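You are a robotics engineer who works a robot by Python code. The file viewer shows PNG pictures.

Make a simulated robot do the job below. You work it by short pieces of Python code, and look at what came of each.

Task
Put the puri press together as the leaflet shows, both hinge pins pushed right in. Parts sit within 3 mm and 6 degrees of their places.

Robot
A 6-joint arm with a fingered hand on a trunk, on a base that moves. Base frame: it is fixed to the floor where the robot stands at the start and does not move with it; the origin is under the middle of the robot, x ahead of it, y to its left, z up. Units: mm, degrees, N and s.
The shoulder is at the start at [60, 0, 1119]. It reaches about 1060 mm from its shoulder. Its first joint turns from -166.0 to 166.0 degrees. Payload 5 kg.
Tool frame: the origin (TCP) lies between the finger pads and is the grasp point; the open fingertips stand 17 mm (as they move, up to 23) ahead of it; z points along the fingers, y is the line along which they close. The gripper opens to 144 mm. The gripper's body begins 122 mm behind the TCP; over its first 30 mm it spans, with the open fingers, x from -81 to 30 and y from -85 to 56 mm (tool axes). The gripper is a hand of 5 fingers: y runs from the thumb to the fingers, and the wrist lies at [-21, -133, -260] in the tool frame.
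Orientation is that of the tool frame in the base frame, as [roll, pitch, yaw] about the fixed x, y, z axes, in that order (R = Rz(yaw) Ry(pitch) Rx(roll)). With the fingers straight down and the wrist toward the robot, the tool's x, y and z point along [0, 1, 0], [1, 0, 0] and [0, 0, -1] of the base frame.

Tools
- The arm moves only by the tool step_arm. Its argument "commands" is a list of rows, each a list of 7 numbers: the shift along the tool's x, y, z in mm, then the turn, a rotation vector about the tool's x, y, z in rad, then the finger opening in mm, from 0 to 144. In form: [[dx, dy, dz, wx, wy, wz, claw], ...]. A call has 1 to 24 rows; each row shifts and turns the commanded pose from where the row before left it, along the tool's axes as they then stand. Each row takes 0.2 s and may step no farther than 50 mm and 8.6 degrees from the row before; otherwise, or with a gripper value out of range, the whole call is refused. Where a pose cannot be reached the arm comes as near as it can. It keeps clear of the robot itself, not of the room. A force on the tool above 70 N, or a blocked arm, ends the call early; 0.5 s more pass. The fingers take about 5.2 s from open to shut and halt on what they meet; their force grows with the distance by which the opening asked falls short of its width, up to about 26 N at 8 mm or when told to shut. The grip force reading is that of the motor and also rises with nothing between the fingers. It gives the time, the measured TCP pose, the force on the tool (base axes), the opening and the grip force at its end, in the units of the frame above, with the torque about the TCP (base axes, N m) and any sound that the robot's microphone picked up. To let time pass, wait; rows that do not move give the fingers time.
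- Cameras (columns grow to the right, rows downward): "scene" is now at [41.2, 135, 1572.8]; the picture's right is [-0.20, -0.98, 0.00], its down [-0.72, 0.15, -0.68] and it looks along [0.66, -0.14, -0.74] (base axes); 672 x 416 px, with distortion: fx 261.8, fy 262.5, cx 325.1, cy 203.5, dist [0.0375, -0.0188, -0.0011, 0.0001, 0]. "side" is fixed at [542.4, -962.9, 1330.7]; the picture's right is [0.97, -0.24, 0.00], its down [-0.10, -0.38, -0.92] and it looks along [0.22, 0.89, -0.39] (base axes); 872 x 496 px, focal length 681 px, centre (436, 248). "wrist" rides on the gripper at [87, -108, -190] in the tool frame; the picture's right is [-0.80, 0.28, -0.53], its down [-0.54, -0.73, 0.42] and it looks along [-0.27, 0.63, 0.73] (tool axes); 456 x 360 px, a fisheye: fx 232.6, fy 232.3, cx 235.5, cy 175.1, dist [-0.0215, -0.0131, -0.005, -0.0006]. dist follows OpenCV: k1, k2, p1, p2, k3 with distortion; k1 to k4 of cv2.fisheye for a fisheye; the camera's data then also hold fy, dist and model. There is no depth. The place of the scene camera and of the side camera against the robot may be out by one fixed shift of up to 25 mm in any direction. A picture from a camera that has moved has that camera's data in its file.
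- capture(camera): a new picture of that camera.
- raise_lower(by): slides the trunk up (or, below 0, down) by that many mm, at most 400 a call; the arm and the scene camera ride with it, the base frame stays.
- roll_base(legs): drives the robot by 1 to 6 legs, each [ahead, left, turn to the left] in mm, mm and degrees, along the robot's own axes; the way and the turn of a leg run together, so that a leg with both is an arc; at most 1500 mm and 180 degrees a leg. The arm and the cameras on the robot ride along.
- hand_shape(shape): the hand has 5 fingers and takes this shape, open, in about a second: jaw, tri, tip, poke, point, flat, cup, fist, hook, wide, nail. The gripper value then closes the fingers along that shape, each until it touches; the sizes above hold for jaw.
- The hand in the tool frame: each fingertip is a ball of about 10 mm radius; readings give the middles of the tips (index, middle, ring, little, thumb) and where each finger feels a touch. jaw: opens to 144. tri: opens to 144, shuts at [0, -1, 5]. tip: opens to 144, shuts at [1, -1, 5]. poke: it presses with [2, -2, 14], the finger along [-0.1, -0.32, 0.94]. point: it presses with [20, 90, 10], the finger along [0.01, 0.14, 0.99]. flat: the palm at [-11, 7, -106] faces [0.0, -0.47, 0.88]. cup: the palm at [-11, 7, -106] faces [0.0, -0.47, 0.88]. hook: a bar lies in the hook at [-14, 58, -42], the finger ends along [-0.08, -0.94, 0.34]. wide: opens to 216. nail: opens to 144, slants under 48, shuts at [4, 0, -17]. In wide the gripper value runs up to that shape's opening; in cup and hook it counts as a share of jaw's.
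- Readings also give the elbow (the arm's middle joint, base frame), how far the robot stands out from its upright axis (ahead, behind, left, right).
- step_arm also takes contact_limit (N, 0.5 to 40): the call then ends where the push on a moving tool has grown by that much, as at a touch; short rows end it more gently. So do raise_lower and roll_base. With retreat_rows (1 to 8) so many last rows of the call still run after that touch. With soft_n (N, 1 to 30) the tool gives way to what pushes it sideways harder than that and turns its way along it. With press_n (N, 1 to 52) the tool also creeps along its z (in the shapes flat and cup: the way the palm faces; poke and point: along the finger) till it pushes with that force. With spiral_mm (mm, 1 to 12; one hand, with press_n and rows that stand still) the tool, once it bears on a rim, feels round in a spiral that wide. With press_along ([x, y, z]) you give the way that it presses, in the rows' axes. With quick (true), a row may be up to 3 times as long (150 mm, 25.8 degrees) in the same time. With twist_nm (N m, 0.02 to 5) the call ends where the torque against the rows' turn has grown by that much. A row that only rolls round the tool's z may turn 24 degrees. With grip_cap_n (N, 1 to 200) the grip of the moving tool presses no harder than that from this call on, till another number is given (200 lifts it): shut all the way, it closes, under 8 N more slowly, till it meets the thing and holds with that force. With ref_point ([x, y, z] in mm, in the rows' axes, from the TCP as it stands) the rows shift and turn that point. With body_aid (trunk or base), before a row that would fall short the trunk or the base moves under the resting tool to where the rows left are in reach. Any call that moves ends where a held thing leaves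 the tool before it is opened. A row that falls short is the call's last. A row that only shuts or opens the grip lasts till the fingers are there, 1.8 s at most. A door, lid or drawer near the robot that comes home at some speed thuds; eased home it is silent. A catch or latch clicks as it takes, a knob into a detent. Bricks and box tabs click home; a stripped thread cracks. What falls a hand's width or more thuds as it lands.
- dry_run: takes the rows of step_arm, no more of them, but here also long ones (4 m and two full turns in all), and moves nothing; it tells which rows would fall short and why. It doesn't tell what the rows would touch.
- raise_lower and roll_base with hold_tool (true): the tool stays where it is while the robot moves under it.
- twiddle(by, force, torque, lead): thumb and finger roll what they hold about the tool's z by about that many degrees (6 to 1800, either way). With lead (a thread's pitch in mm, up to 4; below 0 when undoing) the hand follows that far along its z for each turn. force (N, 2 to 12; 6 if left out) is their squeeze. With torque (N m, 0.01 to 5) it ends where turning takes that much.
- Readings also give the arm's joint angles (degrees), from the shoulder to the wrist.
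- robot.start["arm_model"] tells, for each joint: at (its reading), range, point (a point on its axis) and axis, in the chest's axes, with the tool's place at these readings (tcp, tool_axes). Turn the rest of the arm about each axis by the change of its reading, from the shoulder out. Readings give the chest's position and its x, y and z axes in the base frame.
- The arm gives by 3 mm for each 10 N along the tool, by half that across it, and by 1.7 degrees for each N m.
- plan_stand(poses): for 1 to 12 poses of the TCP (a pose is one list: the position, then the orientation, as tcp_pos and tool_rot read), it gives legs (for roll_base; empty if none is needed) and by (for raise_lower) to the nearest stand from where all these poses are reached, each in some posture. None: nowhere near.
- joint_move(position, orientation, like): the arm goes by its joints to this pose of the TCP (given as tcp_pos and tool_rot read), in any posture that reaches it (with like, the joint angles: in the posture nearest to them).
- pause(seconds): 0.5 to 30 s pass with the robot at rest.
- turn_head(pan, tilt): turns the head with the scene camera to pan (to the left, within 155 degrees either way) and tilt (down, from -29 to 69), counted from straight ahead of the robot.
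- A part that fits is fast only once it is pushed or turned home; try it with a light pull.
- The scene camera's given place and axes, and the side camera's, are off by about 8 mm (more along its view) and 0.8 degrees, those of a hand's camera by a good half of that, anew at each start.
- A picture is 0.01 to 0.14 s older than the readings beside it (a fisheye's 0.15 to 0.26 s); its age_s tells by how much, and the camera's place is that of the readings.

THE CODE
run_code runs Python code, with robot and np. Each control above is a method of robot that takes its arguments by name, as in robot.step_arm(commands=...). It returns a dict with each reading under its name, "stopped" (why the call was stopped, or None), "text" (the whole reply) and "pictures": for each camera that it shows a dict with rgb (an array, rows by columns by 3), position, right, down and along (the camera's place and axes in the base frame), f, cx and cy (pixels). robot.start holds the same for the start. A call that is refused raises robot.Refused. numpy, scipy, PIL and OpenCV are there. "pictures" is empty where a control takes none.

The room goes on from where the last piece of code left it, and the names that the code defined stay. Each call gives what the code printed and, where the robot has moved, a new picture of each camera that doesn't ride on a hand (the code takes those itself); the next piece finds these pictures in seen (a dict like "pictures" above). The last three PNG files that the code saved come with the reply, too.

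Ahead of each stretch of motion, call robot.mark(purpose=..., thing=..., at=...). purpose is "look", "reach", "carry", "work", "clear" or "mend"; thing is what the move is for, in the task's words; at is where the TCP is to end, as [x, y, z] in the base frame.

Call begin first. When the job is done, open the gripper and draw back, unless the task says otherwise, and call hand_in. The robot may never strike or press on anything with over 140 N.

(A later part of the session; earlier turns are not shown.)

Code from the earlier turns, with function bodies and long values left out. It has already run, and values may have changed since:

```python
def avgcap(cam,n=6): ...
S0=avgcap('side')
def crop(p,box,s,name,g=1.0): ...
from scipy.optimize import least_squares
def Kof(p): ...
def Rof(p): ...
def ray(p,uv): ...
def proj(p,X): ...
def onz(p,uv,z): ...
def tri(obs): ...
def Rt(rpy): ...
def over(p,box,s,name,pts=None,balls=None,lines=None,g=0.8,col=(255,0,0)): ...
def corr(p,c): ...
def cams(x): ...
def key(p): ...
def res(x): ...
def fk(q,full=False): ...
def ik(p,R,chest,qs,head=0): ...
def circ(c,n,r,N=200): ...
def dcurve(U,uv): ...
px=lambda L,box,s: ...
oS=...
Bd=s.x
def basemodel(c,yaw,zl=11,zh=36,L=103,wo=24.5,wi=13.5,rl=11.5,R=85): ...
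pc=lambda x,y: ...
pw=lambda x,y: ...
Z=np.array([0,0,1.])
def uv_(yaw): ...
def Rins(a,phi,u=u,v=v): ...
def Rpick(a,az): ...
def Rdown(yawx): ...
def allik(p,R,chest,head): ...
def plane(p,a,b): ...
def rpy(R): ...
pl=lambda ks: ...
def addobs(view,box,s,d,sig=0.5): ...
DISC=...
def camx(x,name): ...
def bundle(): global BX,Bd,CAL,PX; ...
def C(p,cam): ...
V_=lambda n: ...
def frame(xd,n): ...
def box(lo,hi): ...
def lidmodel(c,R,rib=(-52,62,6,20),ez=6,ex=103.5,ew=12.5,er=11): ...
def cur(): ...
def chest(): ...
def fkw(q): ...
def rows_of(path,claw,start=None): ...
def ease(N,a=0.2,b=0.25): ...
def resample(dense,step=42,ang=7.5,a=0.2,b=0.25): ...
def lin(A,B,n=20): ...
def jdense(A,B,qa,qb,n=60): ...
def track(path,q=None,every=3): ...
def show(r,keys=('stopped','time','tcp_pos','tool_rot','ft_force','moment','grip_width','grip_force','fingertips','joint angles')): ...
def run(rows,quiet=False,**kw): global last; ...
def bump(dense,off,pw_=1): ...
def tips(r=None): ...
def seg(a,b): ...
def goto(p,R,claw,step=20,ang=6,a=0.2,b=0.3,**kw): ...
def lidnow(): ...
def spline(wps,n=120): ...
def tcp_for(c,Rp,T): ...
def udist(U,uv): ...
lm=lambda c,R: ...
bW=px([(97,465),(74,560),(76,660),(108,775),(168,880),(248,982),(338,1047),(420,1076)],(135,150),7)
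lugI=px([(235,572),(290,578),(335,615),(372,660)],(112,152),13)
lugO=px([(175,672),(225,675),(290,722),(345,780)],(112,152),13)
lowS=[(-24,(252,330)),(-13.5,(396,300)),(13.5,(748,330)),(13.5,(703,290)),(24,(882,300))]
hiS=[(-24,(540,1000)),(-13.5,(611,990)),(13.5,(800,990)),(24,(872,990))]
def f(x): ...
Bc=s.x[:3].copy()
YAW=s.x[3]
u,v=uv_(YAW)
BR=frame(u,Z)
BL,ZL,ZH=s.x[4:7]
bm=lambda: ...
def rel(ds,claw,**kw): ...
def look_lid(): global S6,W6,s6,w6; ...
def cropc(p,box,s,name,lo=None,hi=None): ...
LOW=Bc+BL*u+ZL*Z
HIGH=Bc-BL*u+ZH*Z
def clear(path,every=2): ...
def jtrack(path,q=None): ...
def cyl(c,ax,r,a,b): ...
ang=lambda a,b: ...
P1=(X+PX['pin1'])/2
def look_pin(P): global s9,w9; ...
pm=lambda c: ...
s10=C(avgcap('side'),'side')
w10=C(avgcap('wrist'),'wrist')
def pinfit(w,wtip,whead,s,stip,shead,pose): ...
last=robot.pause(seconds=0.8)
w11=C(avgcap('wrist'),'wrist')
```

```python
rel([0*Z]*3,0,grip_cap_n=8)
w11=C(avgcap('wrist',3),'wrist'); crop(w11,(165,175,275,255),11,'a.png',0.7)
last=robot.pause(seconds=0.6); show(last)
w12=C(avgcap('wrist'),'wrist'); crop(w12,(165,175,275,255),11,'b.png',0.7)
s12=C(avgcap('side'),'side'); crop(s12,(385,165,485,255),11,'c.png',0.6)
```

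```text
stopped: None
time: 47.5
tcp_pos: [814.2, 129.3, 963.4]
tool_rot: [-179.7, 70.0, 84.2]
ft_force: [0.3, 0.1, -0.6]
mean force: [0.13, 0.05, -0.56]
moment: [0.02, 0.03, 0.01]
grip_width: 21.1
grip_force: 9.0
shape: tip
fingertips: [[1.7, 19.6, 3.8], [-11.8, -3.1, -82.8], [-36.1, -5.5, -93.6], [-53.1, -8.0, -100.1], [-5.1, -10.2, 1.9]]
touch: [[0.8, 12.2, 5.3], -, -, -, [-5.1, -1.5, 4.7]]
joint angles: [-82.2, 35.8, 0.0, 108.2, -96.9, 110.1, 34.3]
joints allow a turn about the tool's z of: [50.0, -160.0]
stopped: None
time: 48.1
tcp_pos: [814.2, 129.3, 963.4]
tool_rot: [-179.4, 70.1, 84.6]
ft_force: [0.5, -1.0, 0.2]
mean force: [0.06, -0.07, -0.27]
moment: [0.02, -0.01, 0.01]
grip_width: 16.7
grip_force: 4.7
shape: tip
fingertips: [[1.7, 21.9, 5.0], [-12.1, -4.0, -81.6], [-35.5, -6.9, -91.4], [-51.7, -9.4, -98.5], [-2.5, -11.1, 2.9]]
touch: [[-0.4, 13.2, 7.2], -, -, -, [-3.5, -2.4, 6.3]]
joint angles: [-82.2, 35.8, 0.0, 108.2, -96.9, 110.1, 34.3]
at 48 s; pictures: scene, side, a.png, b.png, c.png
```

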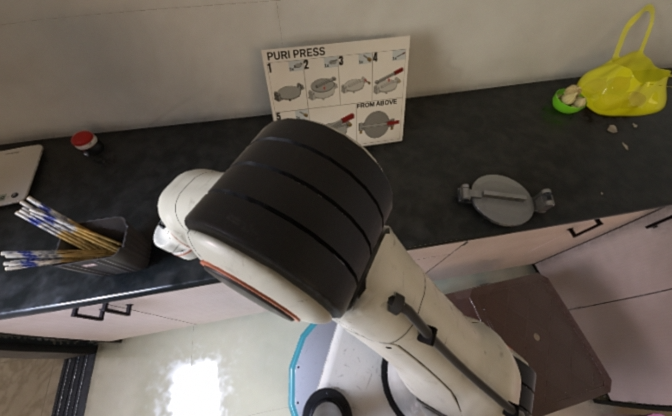

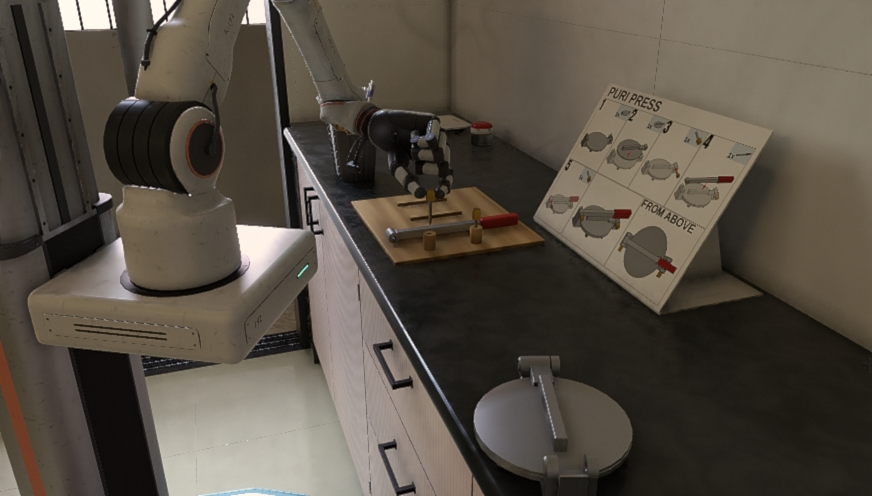

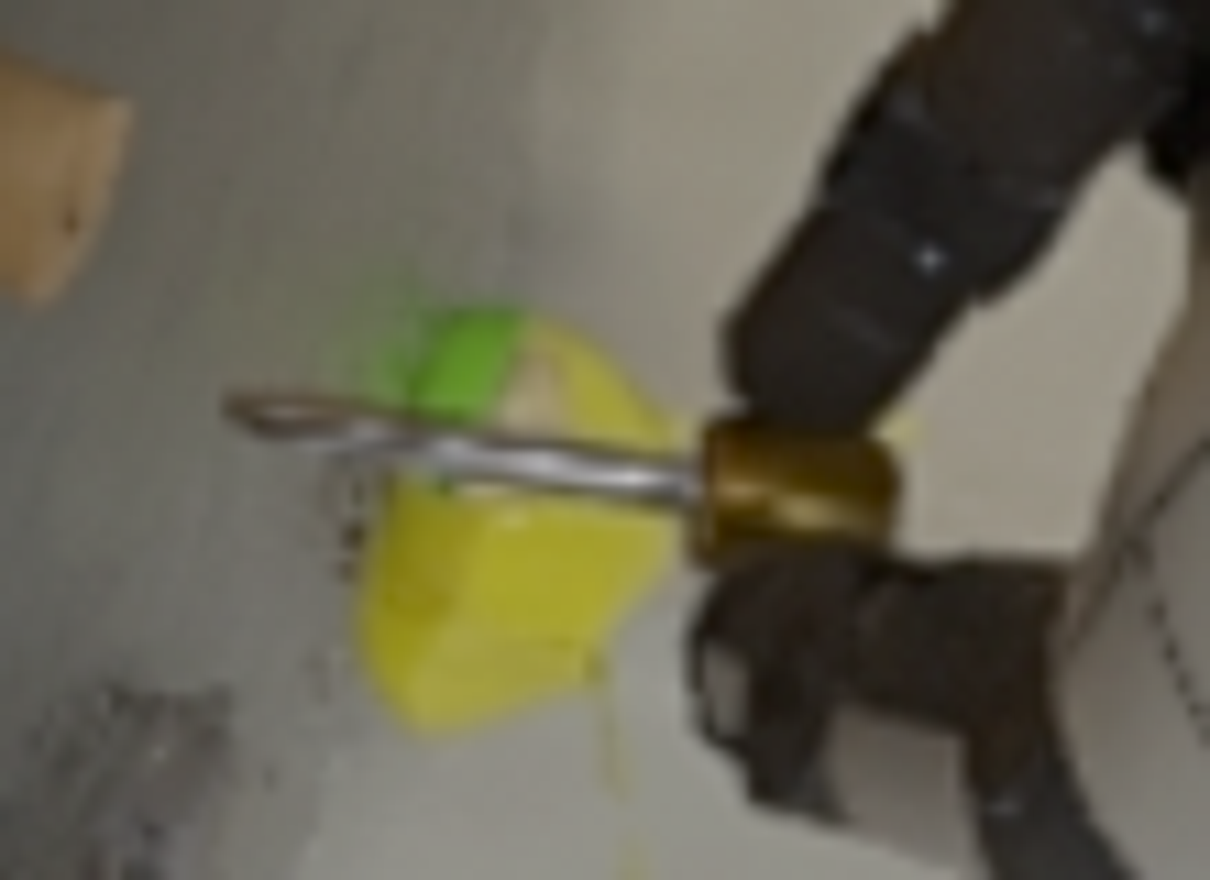

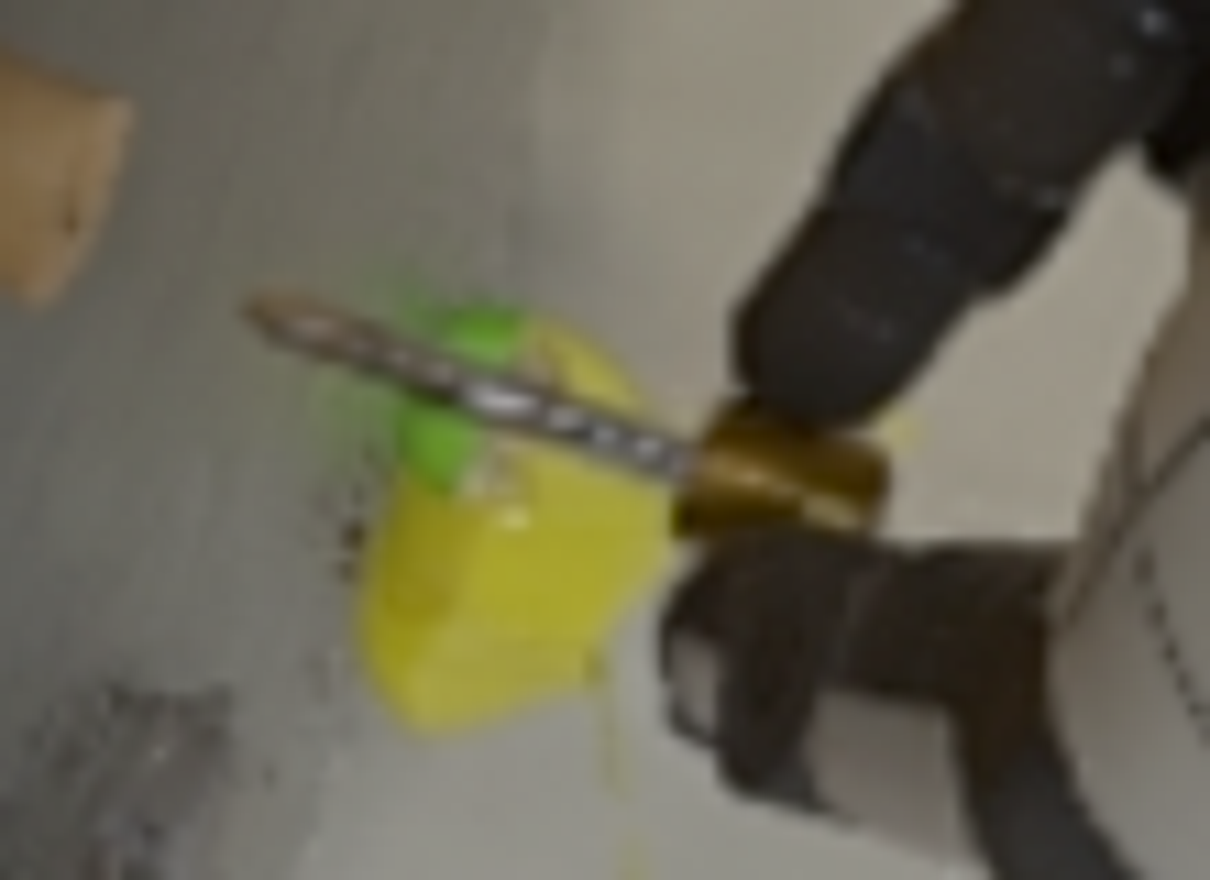

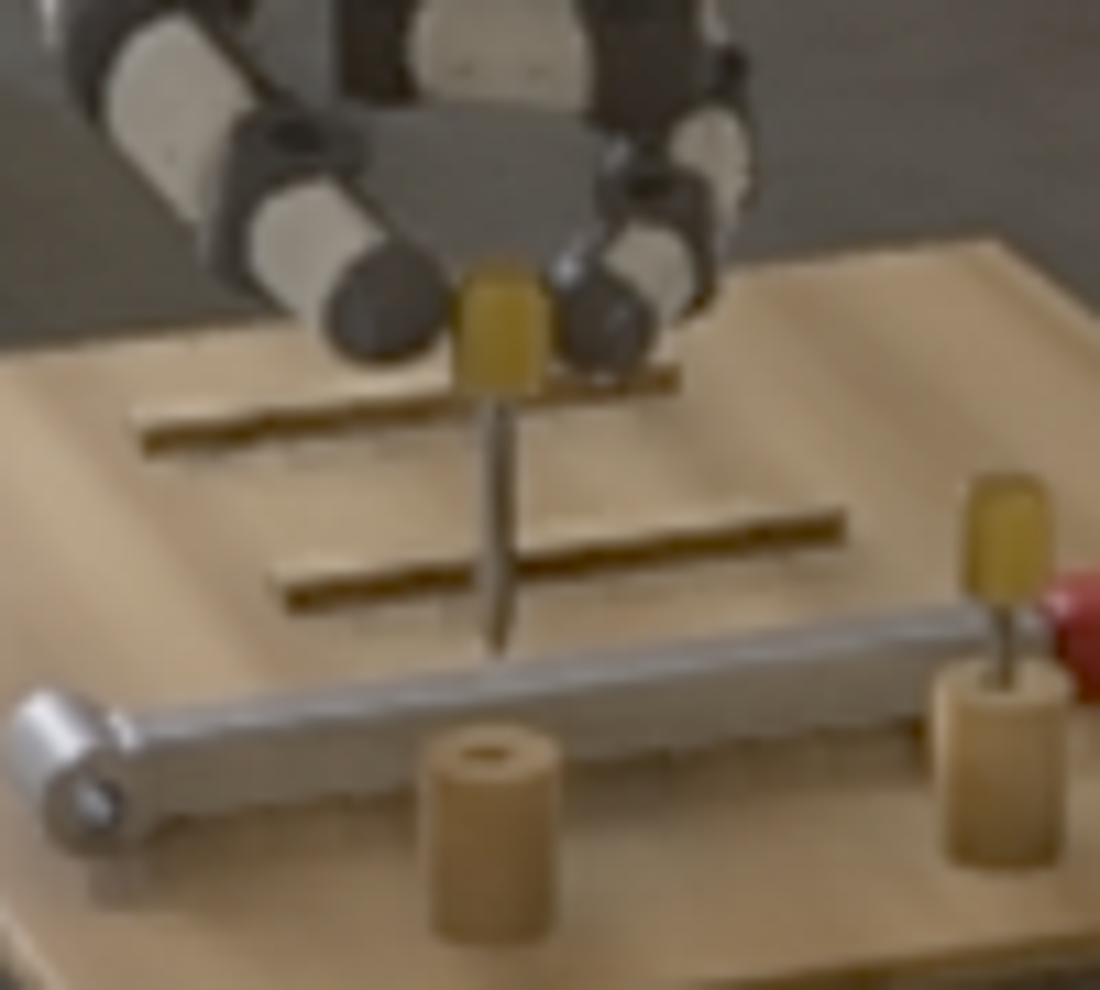

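```python
pt,ph,pd=pinfit(w12,px((243,308),(165,175),11),px((783,488),(165,175),11),s12,px((497,655),(385,165),11),px((502,330),(385,165),11),cur())
# base pose under the new calibration
def basefit():
    global Bc,YAW,u,v,BR,BL,ZL,ZH,LOW,HIGH
    s0=C(S0,'side'); w5=V_('W5'); w1=V_('W1')
    def f(x):
        c=x[:3]; u_,v_=uv_(x[3]); L,zl,zh=x[4:7]; rl=10
        r=[dcurve(proj(s0,circ(c,Z,85.1)),oS),dcurve(proj(w5,circ(c,Z,85.1)),bW[:5]),0.5*dcurve(proj(w1,circ(c,Z,85.1)),DISC[2][1]),
           dcurve(proj(w5,circ(c+L*u_-13.5*v_+zl*Z,v_,rl)),lugI[:2]),dcurve(proj(w5,circ(c+L*u_-24*v_+zl*Z,v_,rl)),lugO)]
        for w,q in lowS: r.append(2*dcurve(proj(s0,circ(c+L*u_+w*v_+zl*Z,v_,rl)),[px(q,(505,345),16)]))
        for w,q in hiS: r.append(2*dcurve(proj(s0,circ(c-L*u_+w*v_+zh*Z,v_,rl)),[px(q,(465,315),6.5)]))
        r.append([2*(proj(s0,circ(c+L*u_-19*v_+zl*Z,v_,rl))[:,1].min()-(345+173/16)),2*(proj(s0,circ(c-L*u_-19*v_+zh*Z,v_,rl))[:,1].min()-(315+908/6.5)),(L-103.5)/.5])
        return np.concatenate(r)
    s=least_squares(f,np.r_[Bd[:3],YAW,104,10.5,31]); print(s.x)
    Bc=s.x[:3].copy(); YAW=s.x[3]; u,v=uv_(YAW); BR=frame(u,Z); BL,ZL,ZH=s.x[4:7]; LOW=Bc+BL*u+ZL*Z; HIGH=Bc-BL*u+ZH*Z
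basefit(); print(LOW,HIGH)
def pin_pose(tipW,phi,pt,pd):
    yt=np.array([0,1.,0]); yt=yt-pd*(pd@yt); yt/=np.linalg.norm(yt); A=np.array([pd,yt,np.cross(pd,yt)]).T
    yw=np.cos(np.radians(phi))*u-np.sin(np.radians(phi))*Z; B=np.array([-v,yw,np.cross(-v,yw)]).T; R=B@A.T
    return tipW-R@pt,R
pe,Re=pin_pose(LOW+(24+14)*v+14*Z,25,pt,pd); print(pe,np.abs(Re-Rins(70,25,u,v)).max())
p,R=cur(); Rm=lin((p,R),(p,Re),3)[1][1]
path=resample(spline([(p,R),([915,-120,965],Rm),(pe,Re)]),step=32,ang=6.3); print(len(path)); track(path,every=2); clear(path,3)
print(robot.dry_run(commands=rows_of(path,0)[:24])['text'])
```

```text
tip [48.76  4.45 30.07] [array([ 0.4, -0.2]), array([-0.2,  0.2])] head [-2.31  6.4   9.39] [array([-0.5,  0. ]), array([ 0.1, -0.3])] len 55.13562984396363 dir [ 0.93 -0.04  0.37]
[ 824.79 -412.42  871.34   75.8   103.62   10.26   32.19]
[ 850.22 -311.96  881.6 ] [ 799.37 -512.87  903.53]
[ 941.18 -336.84  907.  ] 0.039151948699155836
21
0 [818. 122. 964.] [-81.  35. 109. -96. 108.  35.] 0.0
2 [834.  91. 964.] [-77.  29. 115. -93.  97.  36.] 0.0
4 [860.  39. 965.] [-67.  20. 122. -89.  79.  34.] 0.0
6 [885. -18. 965.] [-55.  12. 126. -81.  60.  25.] 0.0
8 [905. -77. 965.] [-40.   8. 125. -64.  44.   3.] 0.0
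10 [ 918. -134.  965.] [-26.   9. 119. -36.  40. -35.] 0.0
12 [ 927. -188.  958.] [-15.  16. 109. -17.  48. -70.] 0.0
14 [ 934. -240.  944.] [ -6.  26.  96. -12.  64. -94.] 0.0
16 [ 939. -289.  926.] [  -1.   39.   79.  -15.   83. -110.] 0.0
18 [ 941. -321.  914.] [   2.   49.   66.  -20.   97. -121.] 0.0
20 [ 941. -337.  907.] [   4.   54.   58.  -24.  106. -127.] 0.0
0 cam [720. 366. 937.] hand [908. 108. 949.]
3 cam [729. 303. 980.] hand [934.  63. 937.]
6 cam [ 764.  167. 1043.] hand [965.  -6. 921.]
9 cam [ 793.   40. 1103.] hand [979. -74. 911.]
12 cam [ 826.  -89. 1145.] hand [ 976. -136.  900.]
15 cam [ 871. -221. 1155.] hand [ 966. -198.  881.]
18 cam [ 907. -314. 1145.] hand [ 955. -243.  867.]
20 cam [ 917. -341. 1140.] hand [ 951. -256.  863.]
every row is in reach
fingertips at the last pose, as now bent (base frame): [[944.0, -319.0, 895.0], [987.0, -323.0, 975.0], [1010.0, -332.0, 977.0], [1028.0, -339.0, 979.0], [939.0, -349.0, 909.0]]
at 48 s; pictures: scene, side
```

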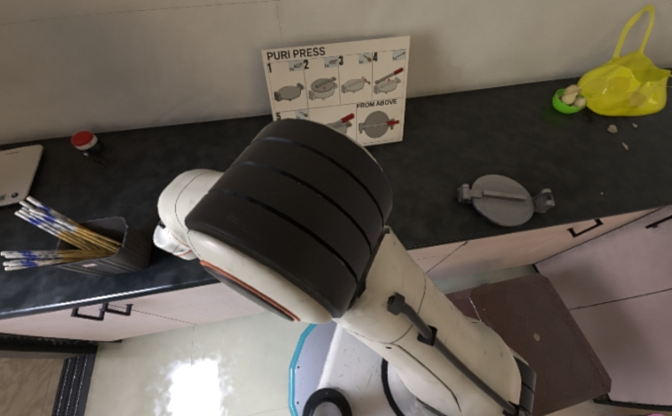

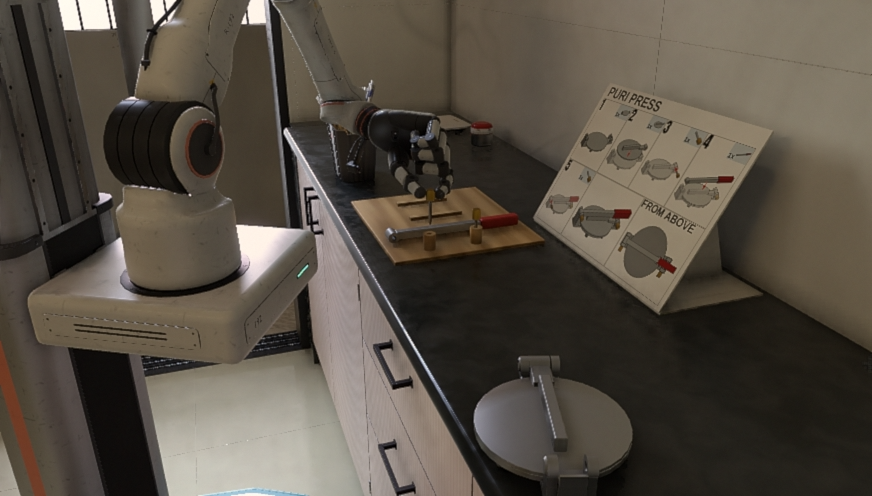

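```python
run(rows_of(path,0),grip_cap_n=10)
def pinlines(pose=None):
    p,R=pose or cur(); t=p+R@pt; h=p+R@ph; d=R@pd
    return [seg(t,h)]+cyl(h,d,7.3,-9,9)
def look_ins(H,wbox=(135,165,255,260)):
    global wv,sv,sbox
    wv=C(avgcap('wrist',8),'wrist'); sv=C(avgcap('side',8),'side')
    c=proj(sv,H).astype(int); sbox=(c[0]-28,min(c[1]-50,496-80),c[0]+102,min(c[1]+30,496)); print('sbox',sbox)
    cropc(wv,wbox,10,'a.png'); cropc(sv,sbox,10,'b.png')
    over(wv,wbox,10,'c.png',lines=bm()+pinlines(),g=0.55)
look_ins(LOW)
```

```text
stopped: None
time: 53.4
tcp_pos: [942.5, -336.7, 907.0]
tool_rot: [-153.7, -18.9, 154.4]
ft_force: [0.9, 1.3, 0.1]
moment: [-0.05, -0.02, 0.0]
grip_width: 14.8
grip_force: 10.9
shape: tip
fingertips: [[0.7, 19.3, 3.9], [-11.9, -3.6, -83.6], [-36.1, -6.3, -93.4], [-51.9, -8.6, -100.1], [-6.0, -10.3, 3.5]]
touch: [[-0.9, 12.0, 5.6], -, -, -, [-5.0, -2.4, 6.4]]
joint angles: [3.4, 53.4, 0.0, 58.9, -23.7, 105.4, -126.9]
joints allow a turn about the tool's z of: [210.0, -20.0]
sbox (np.int64(511), np.int64(313), np.int64(641), np.int64(393))
at 53 s; pictures: scene, side, a.png, b.png, c.png
```

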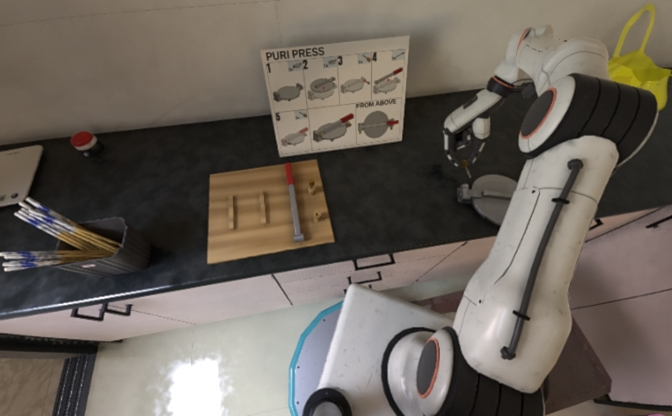

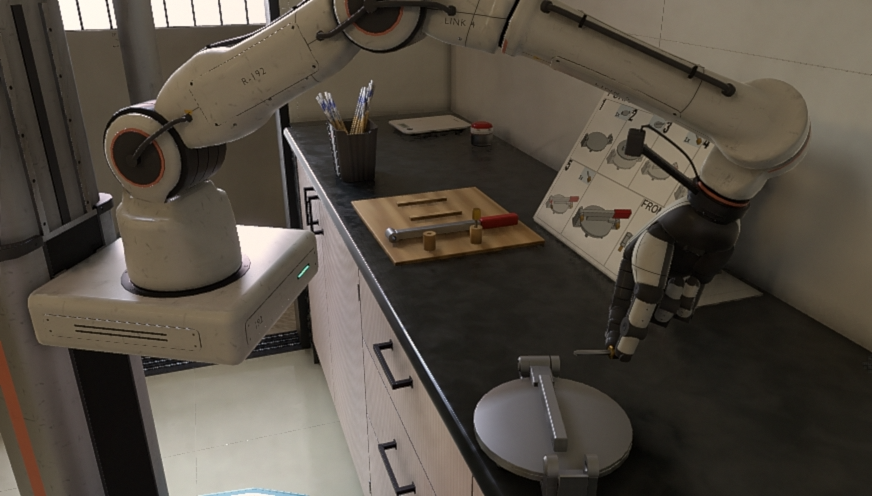

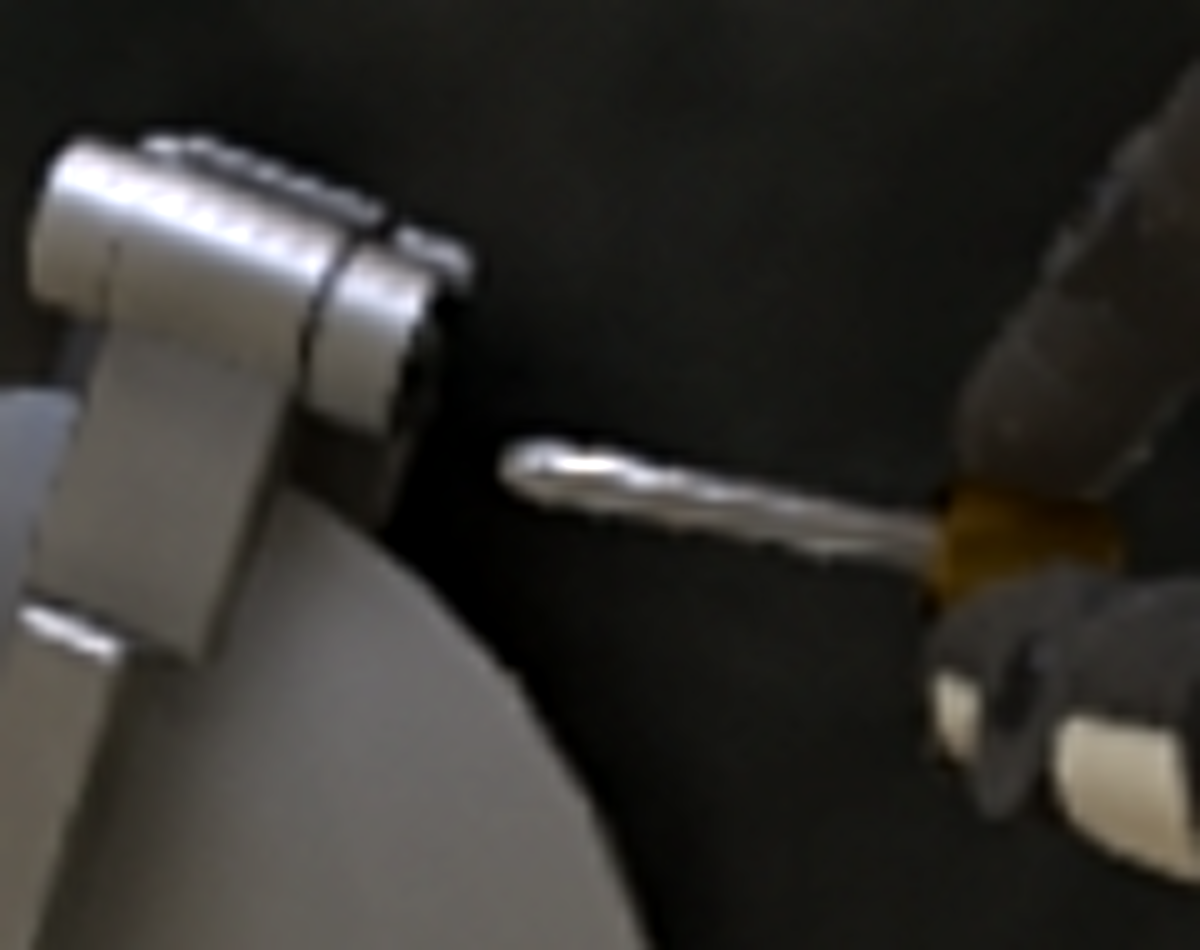

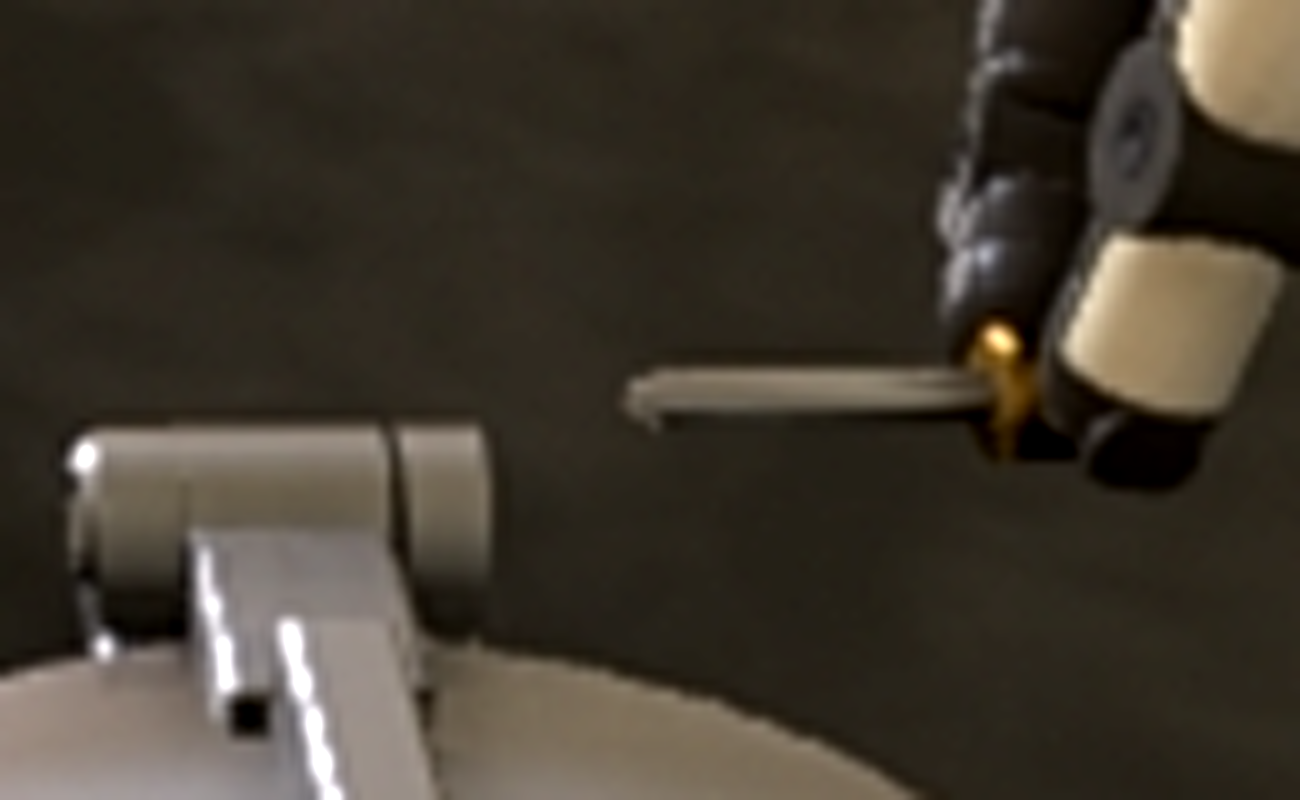

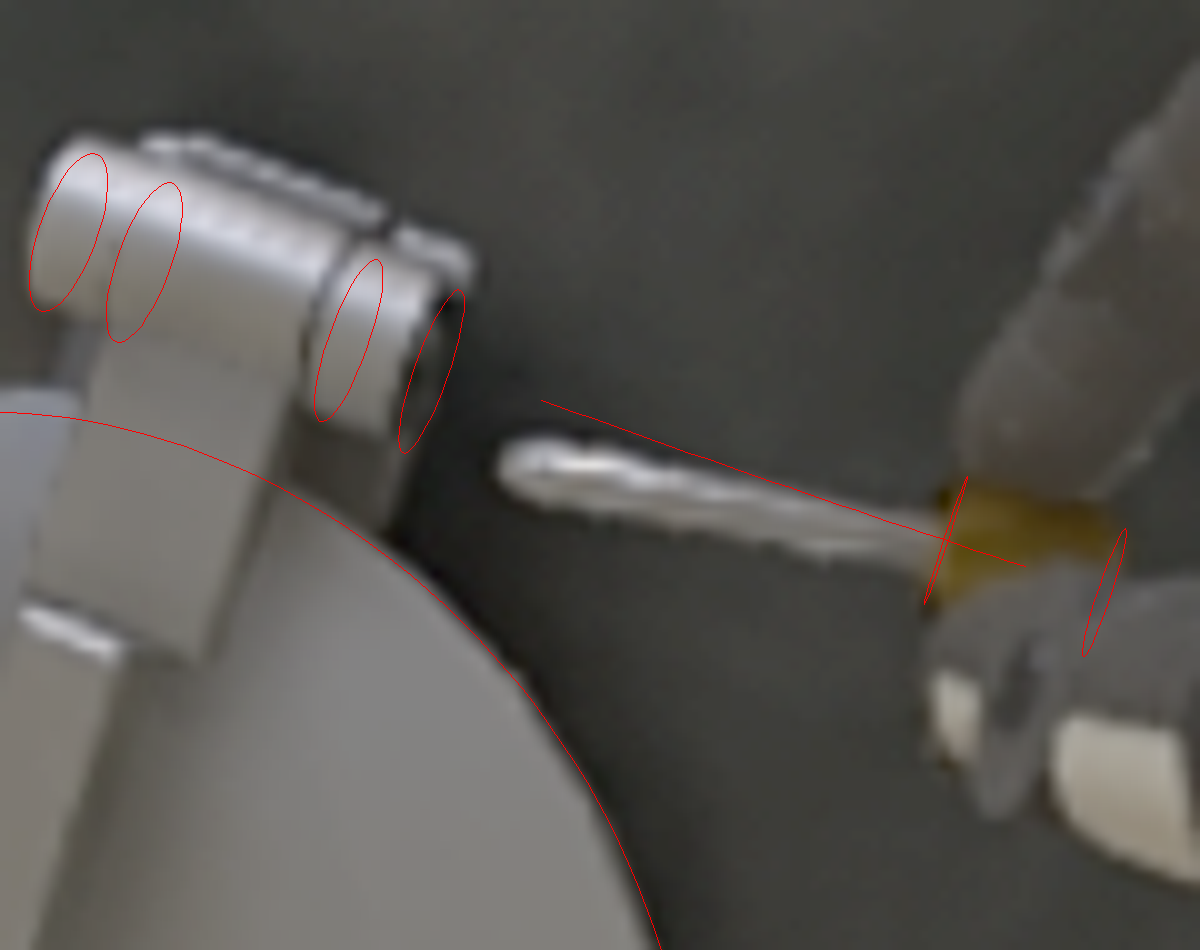

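```python
def relfit(wh,wt,wu,sh,st_,su,wbox=(135,165)):
    global pt,ph,pd,HOLE
    T=lambda a,b:tri([(wv,px(a,wbox,10)),(sv,px(b,sbox,10))])
    (Hh,e0),(Xt,e1),(Xu,e2)=T(wh,sh),T(wt,st_),T(wu,su); p,R=cur()
    d=(Xt-Xu)/np.linalg.norm(Xt-Xu); M=np.array([u,v,Z]).T
    print('hole',Hh,'vs model(u,v,z)',(Hh-Bc)@M,e0); print('tip-hole',(Xt-Hh)@M,e1,'under-hole',(Xu-Hh)@M,e2,'len',np.linalg.norm(Xt-Xu),'dir deg',np.degrees(np.arcsin(d@M))[[0,2]])
    pt=(Xt-p)@R; pd=d@R; ph=(Xu-9*d-p)@R; HOLE=Hh; print('tool',pt,ph,pd)
print((proj(sv,LOW+24*v)-sbox[:2])*10,(proj(wv,LOW+24*v)-[135,165])*10)
relfit((413,357),(497,463),(935,545),(478,507),(625,397),(990,392))
```

```text
[479.49 508.13] [432.03 371.68]
hole [ 872.24 -317.15  882.06] vs model(u,v,z) [104.    22.62  10.72] [array([0.9, 0.7]), array([-1. , -0.4])]
tip-hole [-8.27 15.85 20.36] [array([0.3, 0.2]), array([-0.3, -0.1])] under-hole [-0.92 62.02 16.07] [array([0.2, 0.1]), array([-0.2, -0. ])] len 46.95296174122211 dir deg [-9.01  5.24]
tool [50.21 -6.11 27.6 ] [-0.84  5.99  8.15] [ 0.91 -0.22  0.35]
at 53 s; pictures: none, as the robot has not moved
```

```python
pe,Re=pin_pose(HOLE+4.5*v,22,pt,pd); print(pe)
goto(pe,Re,0,step=7,ang=3)
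look_ins(LOW)
```

```text
[ 930.88 -334.97  891.76]
stopped: None
time: 54.7
tcp_pos: [929.4, -335.4, 892.8]
tool_rot: [-157.5, -14.7, 146.3]
ft_force: [-0.4, 0.4, -0.2]
moment: [0.03, -0.01, 0.02]
grip_width: 14.8
grip_force: 9.8
shape: tip
fingertips: [[0.7, 19.3, 3.9], [-11.9, -3.6, -83.6], [-36.1, -6.3, -93.4], [-51.9, -8.6, -100.1], [-6.0, -10.3, 3.5]]
touch: [[-1.2, 12.4, 5.6], -, -, -, [-5.5, -1.8, 6.4]]
joint angles: [6.8, 47.9, 0.0, 69.9, -11.9, 91.8, -119.2]
joints allow a turn about the tool's z of: [220.0, -30.0]
sbox (np.int64(511), np.int64(313), np.int64(641), np.int64(393))
at 55 s; pictures: scene, side, a.png, b.png, c.png
```

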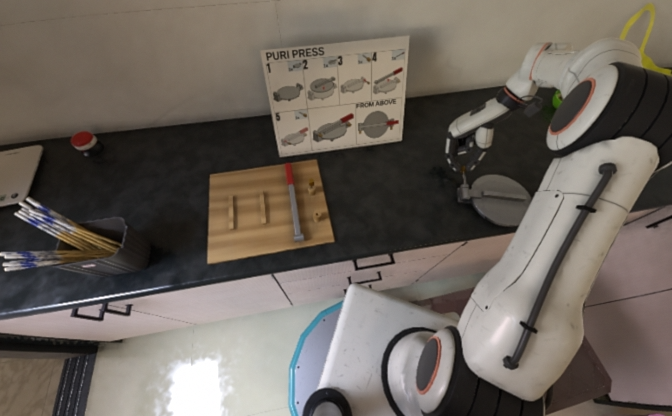

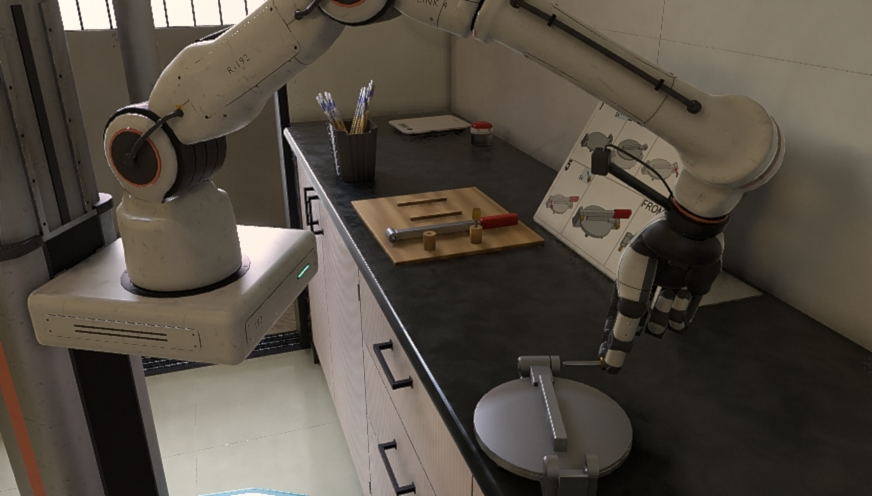

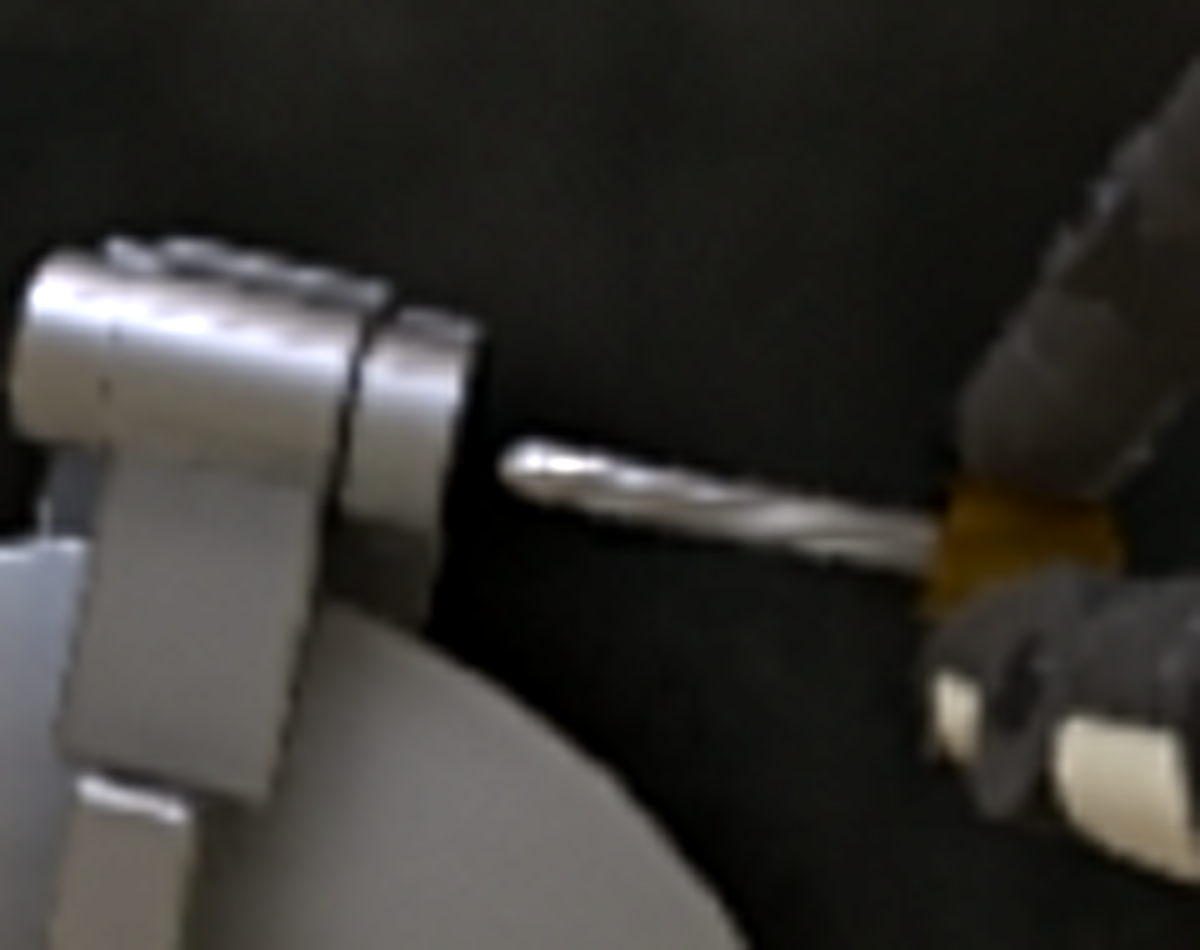

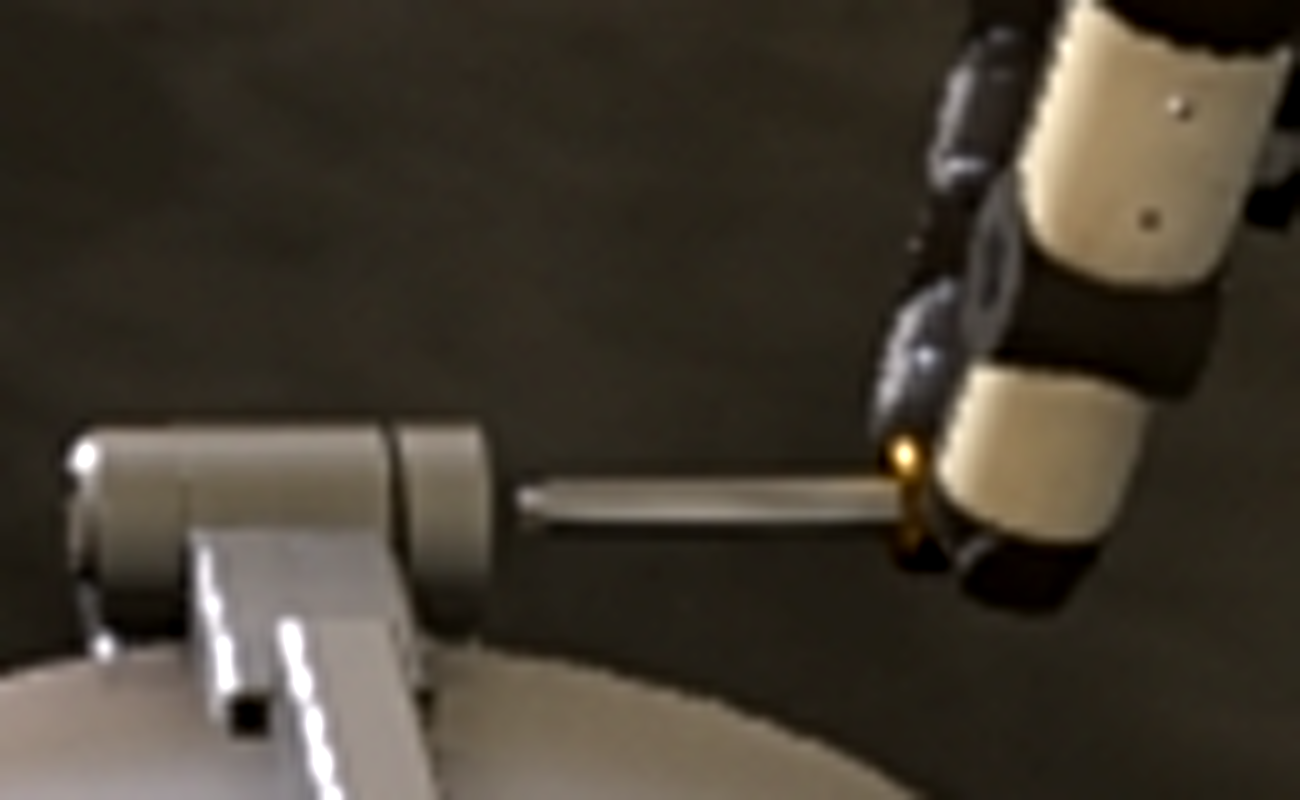

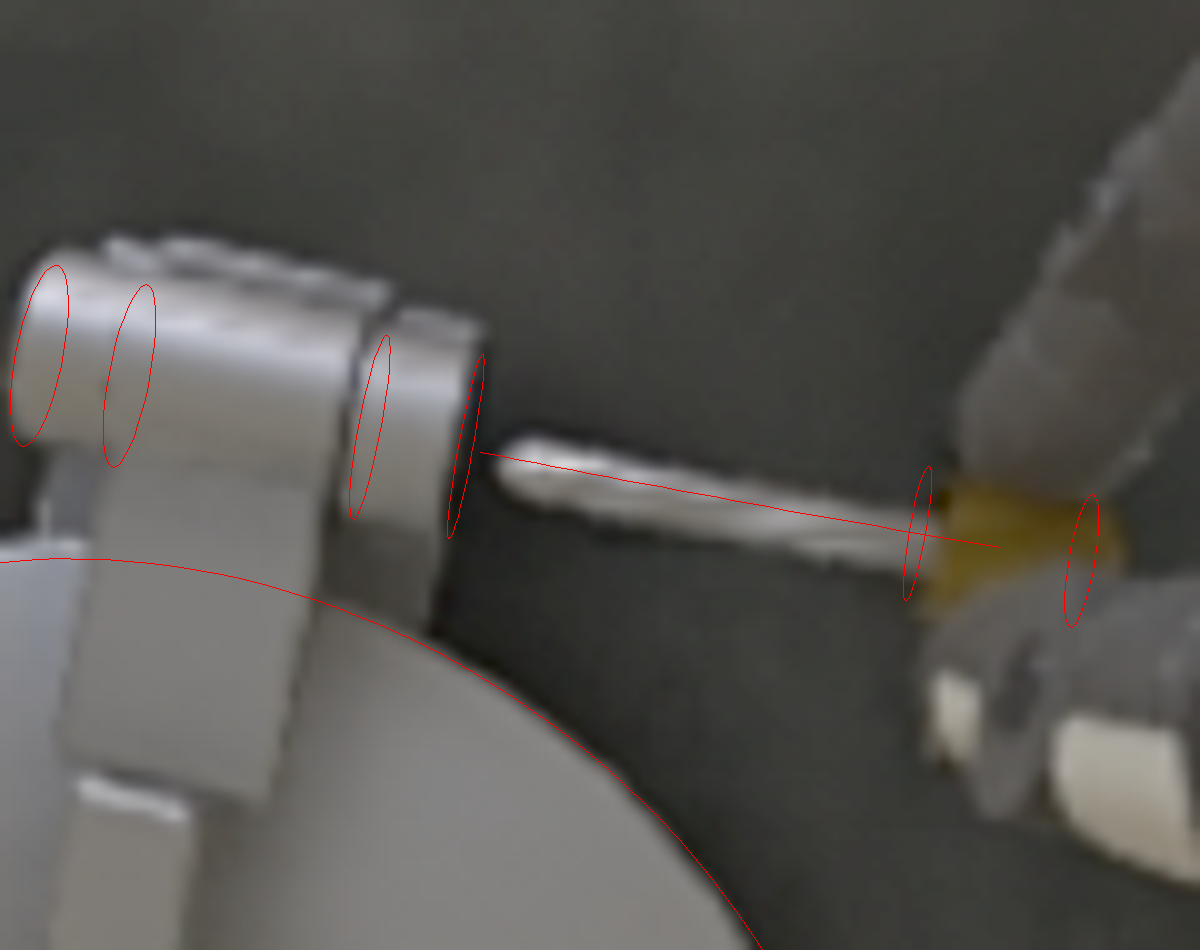

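```python
relfit((455,436),(497,465),(935,546),(478,507),(515,502),(900,500))
```

```text
hole [ 872.96 -316.98  881.48] vs model(u,v,z) [104.34  23.28  10.15] [array([0.6, 0.3]), array([-0.5, -0.1])]
tip-hole [-2.18  4.58  1.94] [array([0.1, 0.1]), array([-0.1, -0. ])] under-hole [-2.24 51.65  1.91] [array([0.1, 0. ]), array([-0.1, -0. ])] len 47.0673499784418 dir deg [0.07 0.04]
tool [48.04 -6.73 26.92] [-3.11  5.38  7.42] [ 0.91 -0.22  0.35]
at 55 s; pictures: none, as the robot has not moved
```

```python
robot.mark(purpose='work',thing='first hinge pin',at=(cur()[0]-52*v).round().tolist())
rel([1.3*u-1.1*Z-0.8*v,0.9*u-0.8*Z-1.2*v]+[-2*v]*5,0,contact_limit=3)
look_ins(LOW)
```

```text
stopped: None
time: 56.5
tcp_pos: [918.7, -331.2, 891.0]
tool_rot: [-157.5, -14.7, 146.3]
ft_force: [-0.7, -0.3, 0.3]
moment: [-0.02, -0.01, -0.01]
grip_width: 14.8
grip_force: 10.4
shape: tip
fingertips: [[0.7, 19.3, 3.9], [-11.9, -3.6, -83.6], [-36.1, -6.3, -93.4], [-51.9, -8.6, -100.1], [-6.0, -10.3, 3.5]]
touch: [[-1.0, 12.0, 6.0], -, -, -, [-4.3, -1.7, 5.7]]
joint angles: [7.0, 46.1, 0.0, 73.3, -11.1, 89.8, -119.1]
joints allow a turn about the tool's z of: [220.0, -40.0]
sbox (np.int64(511), np.int64(313), np.int64(641), np.int64(393))
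at 57 s; pictures: scene, side, a.png, b.png, c.png
```

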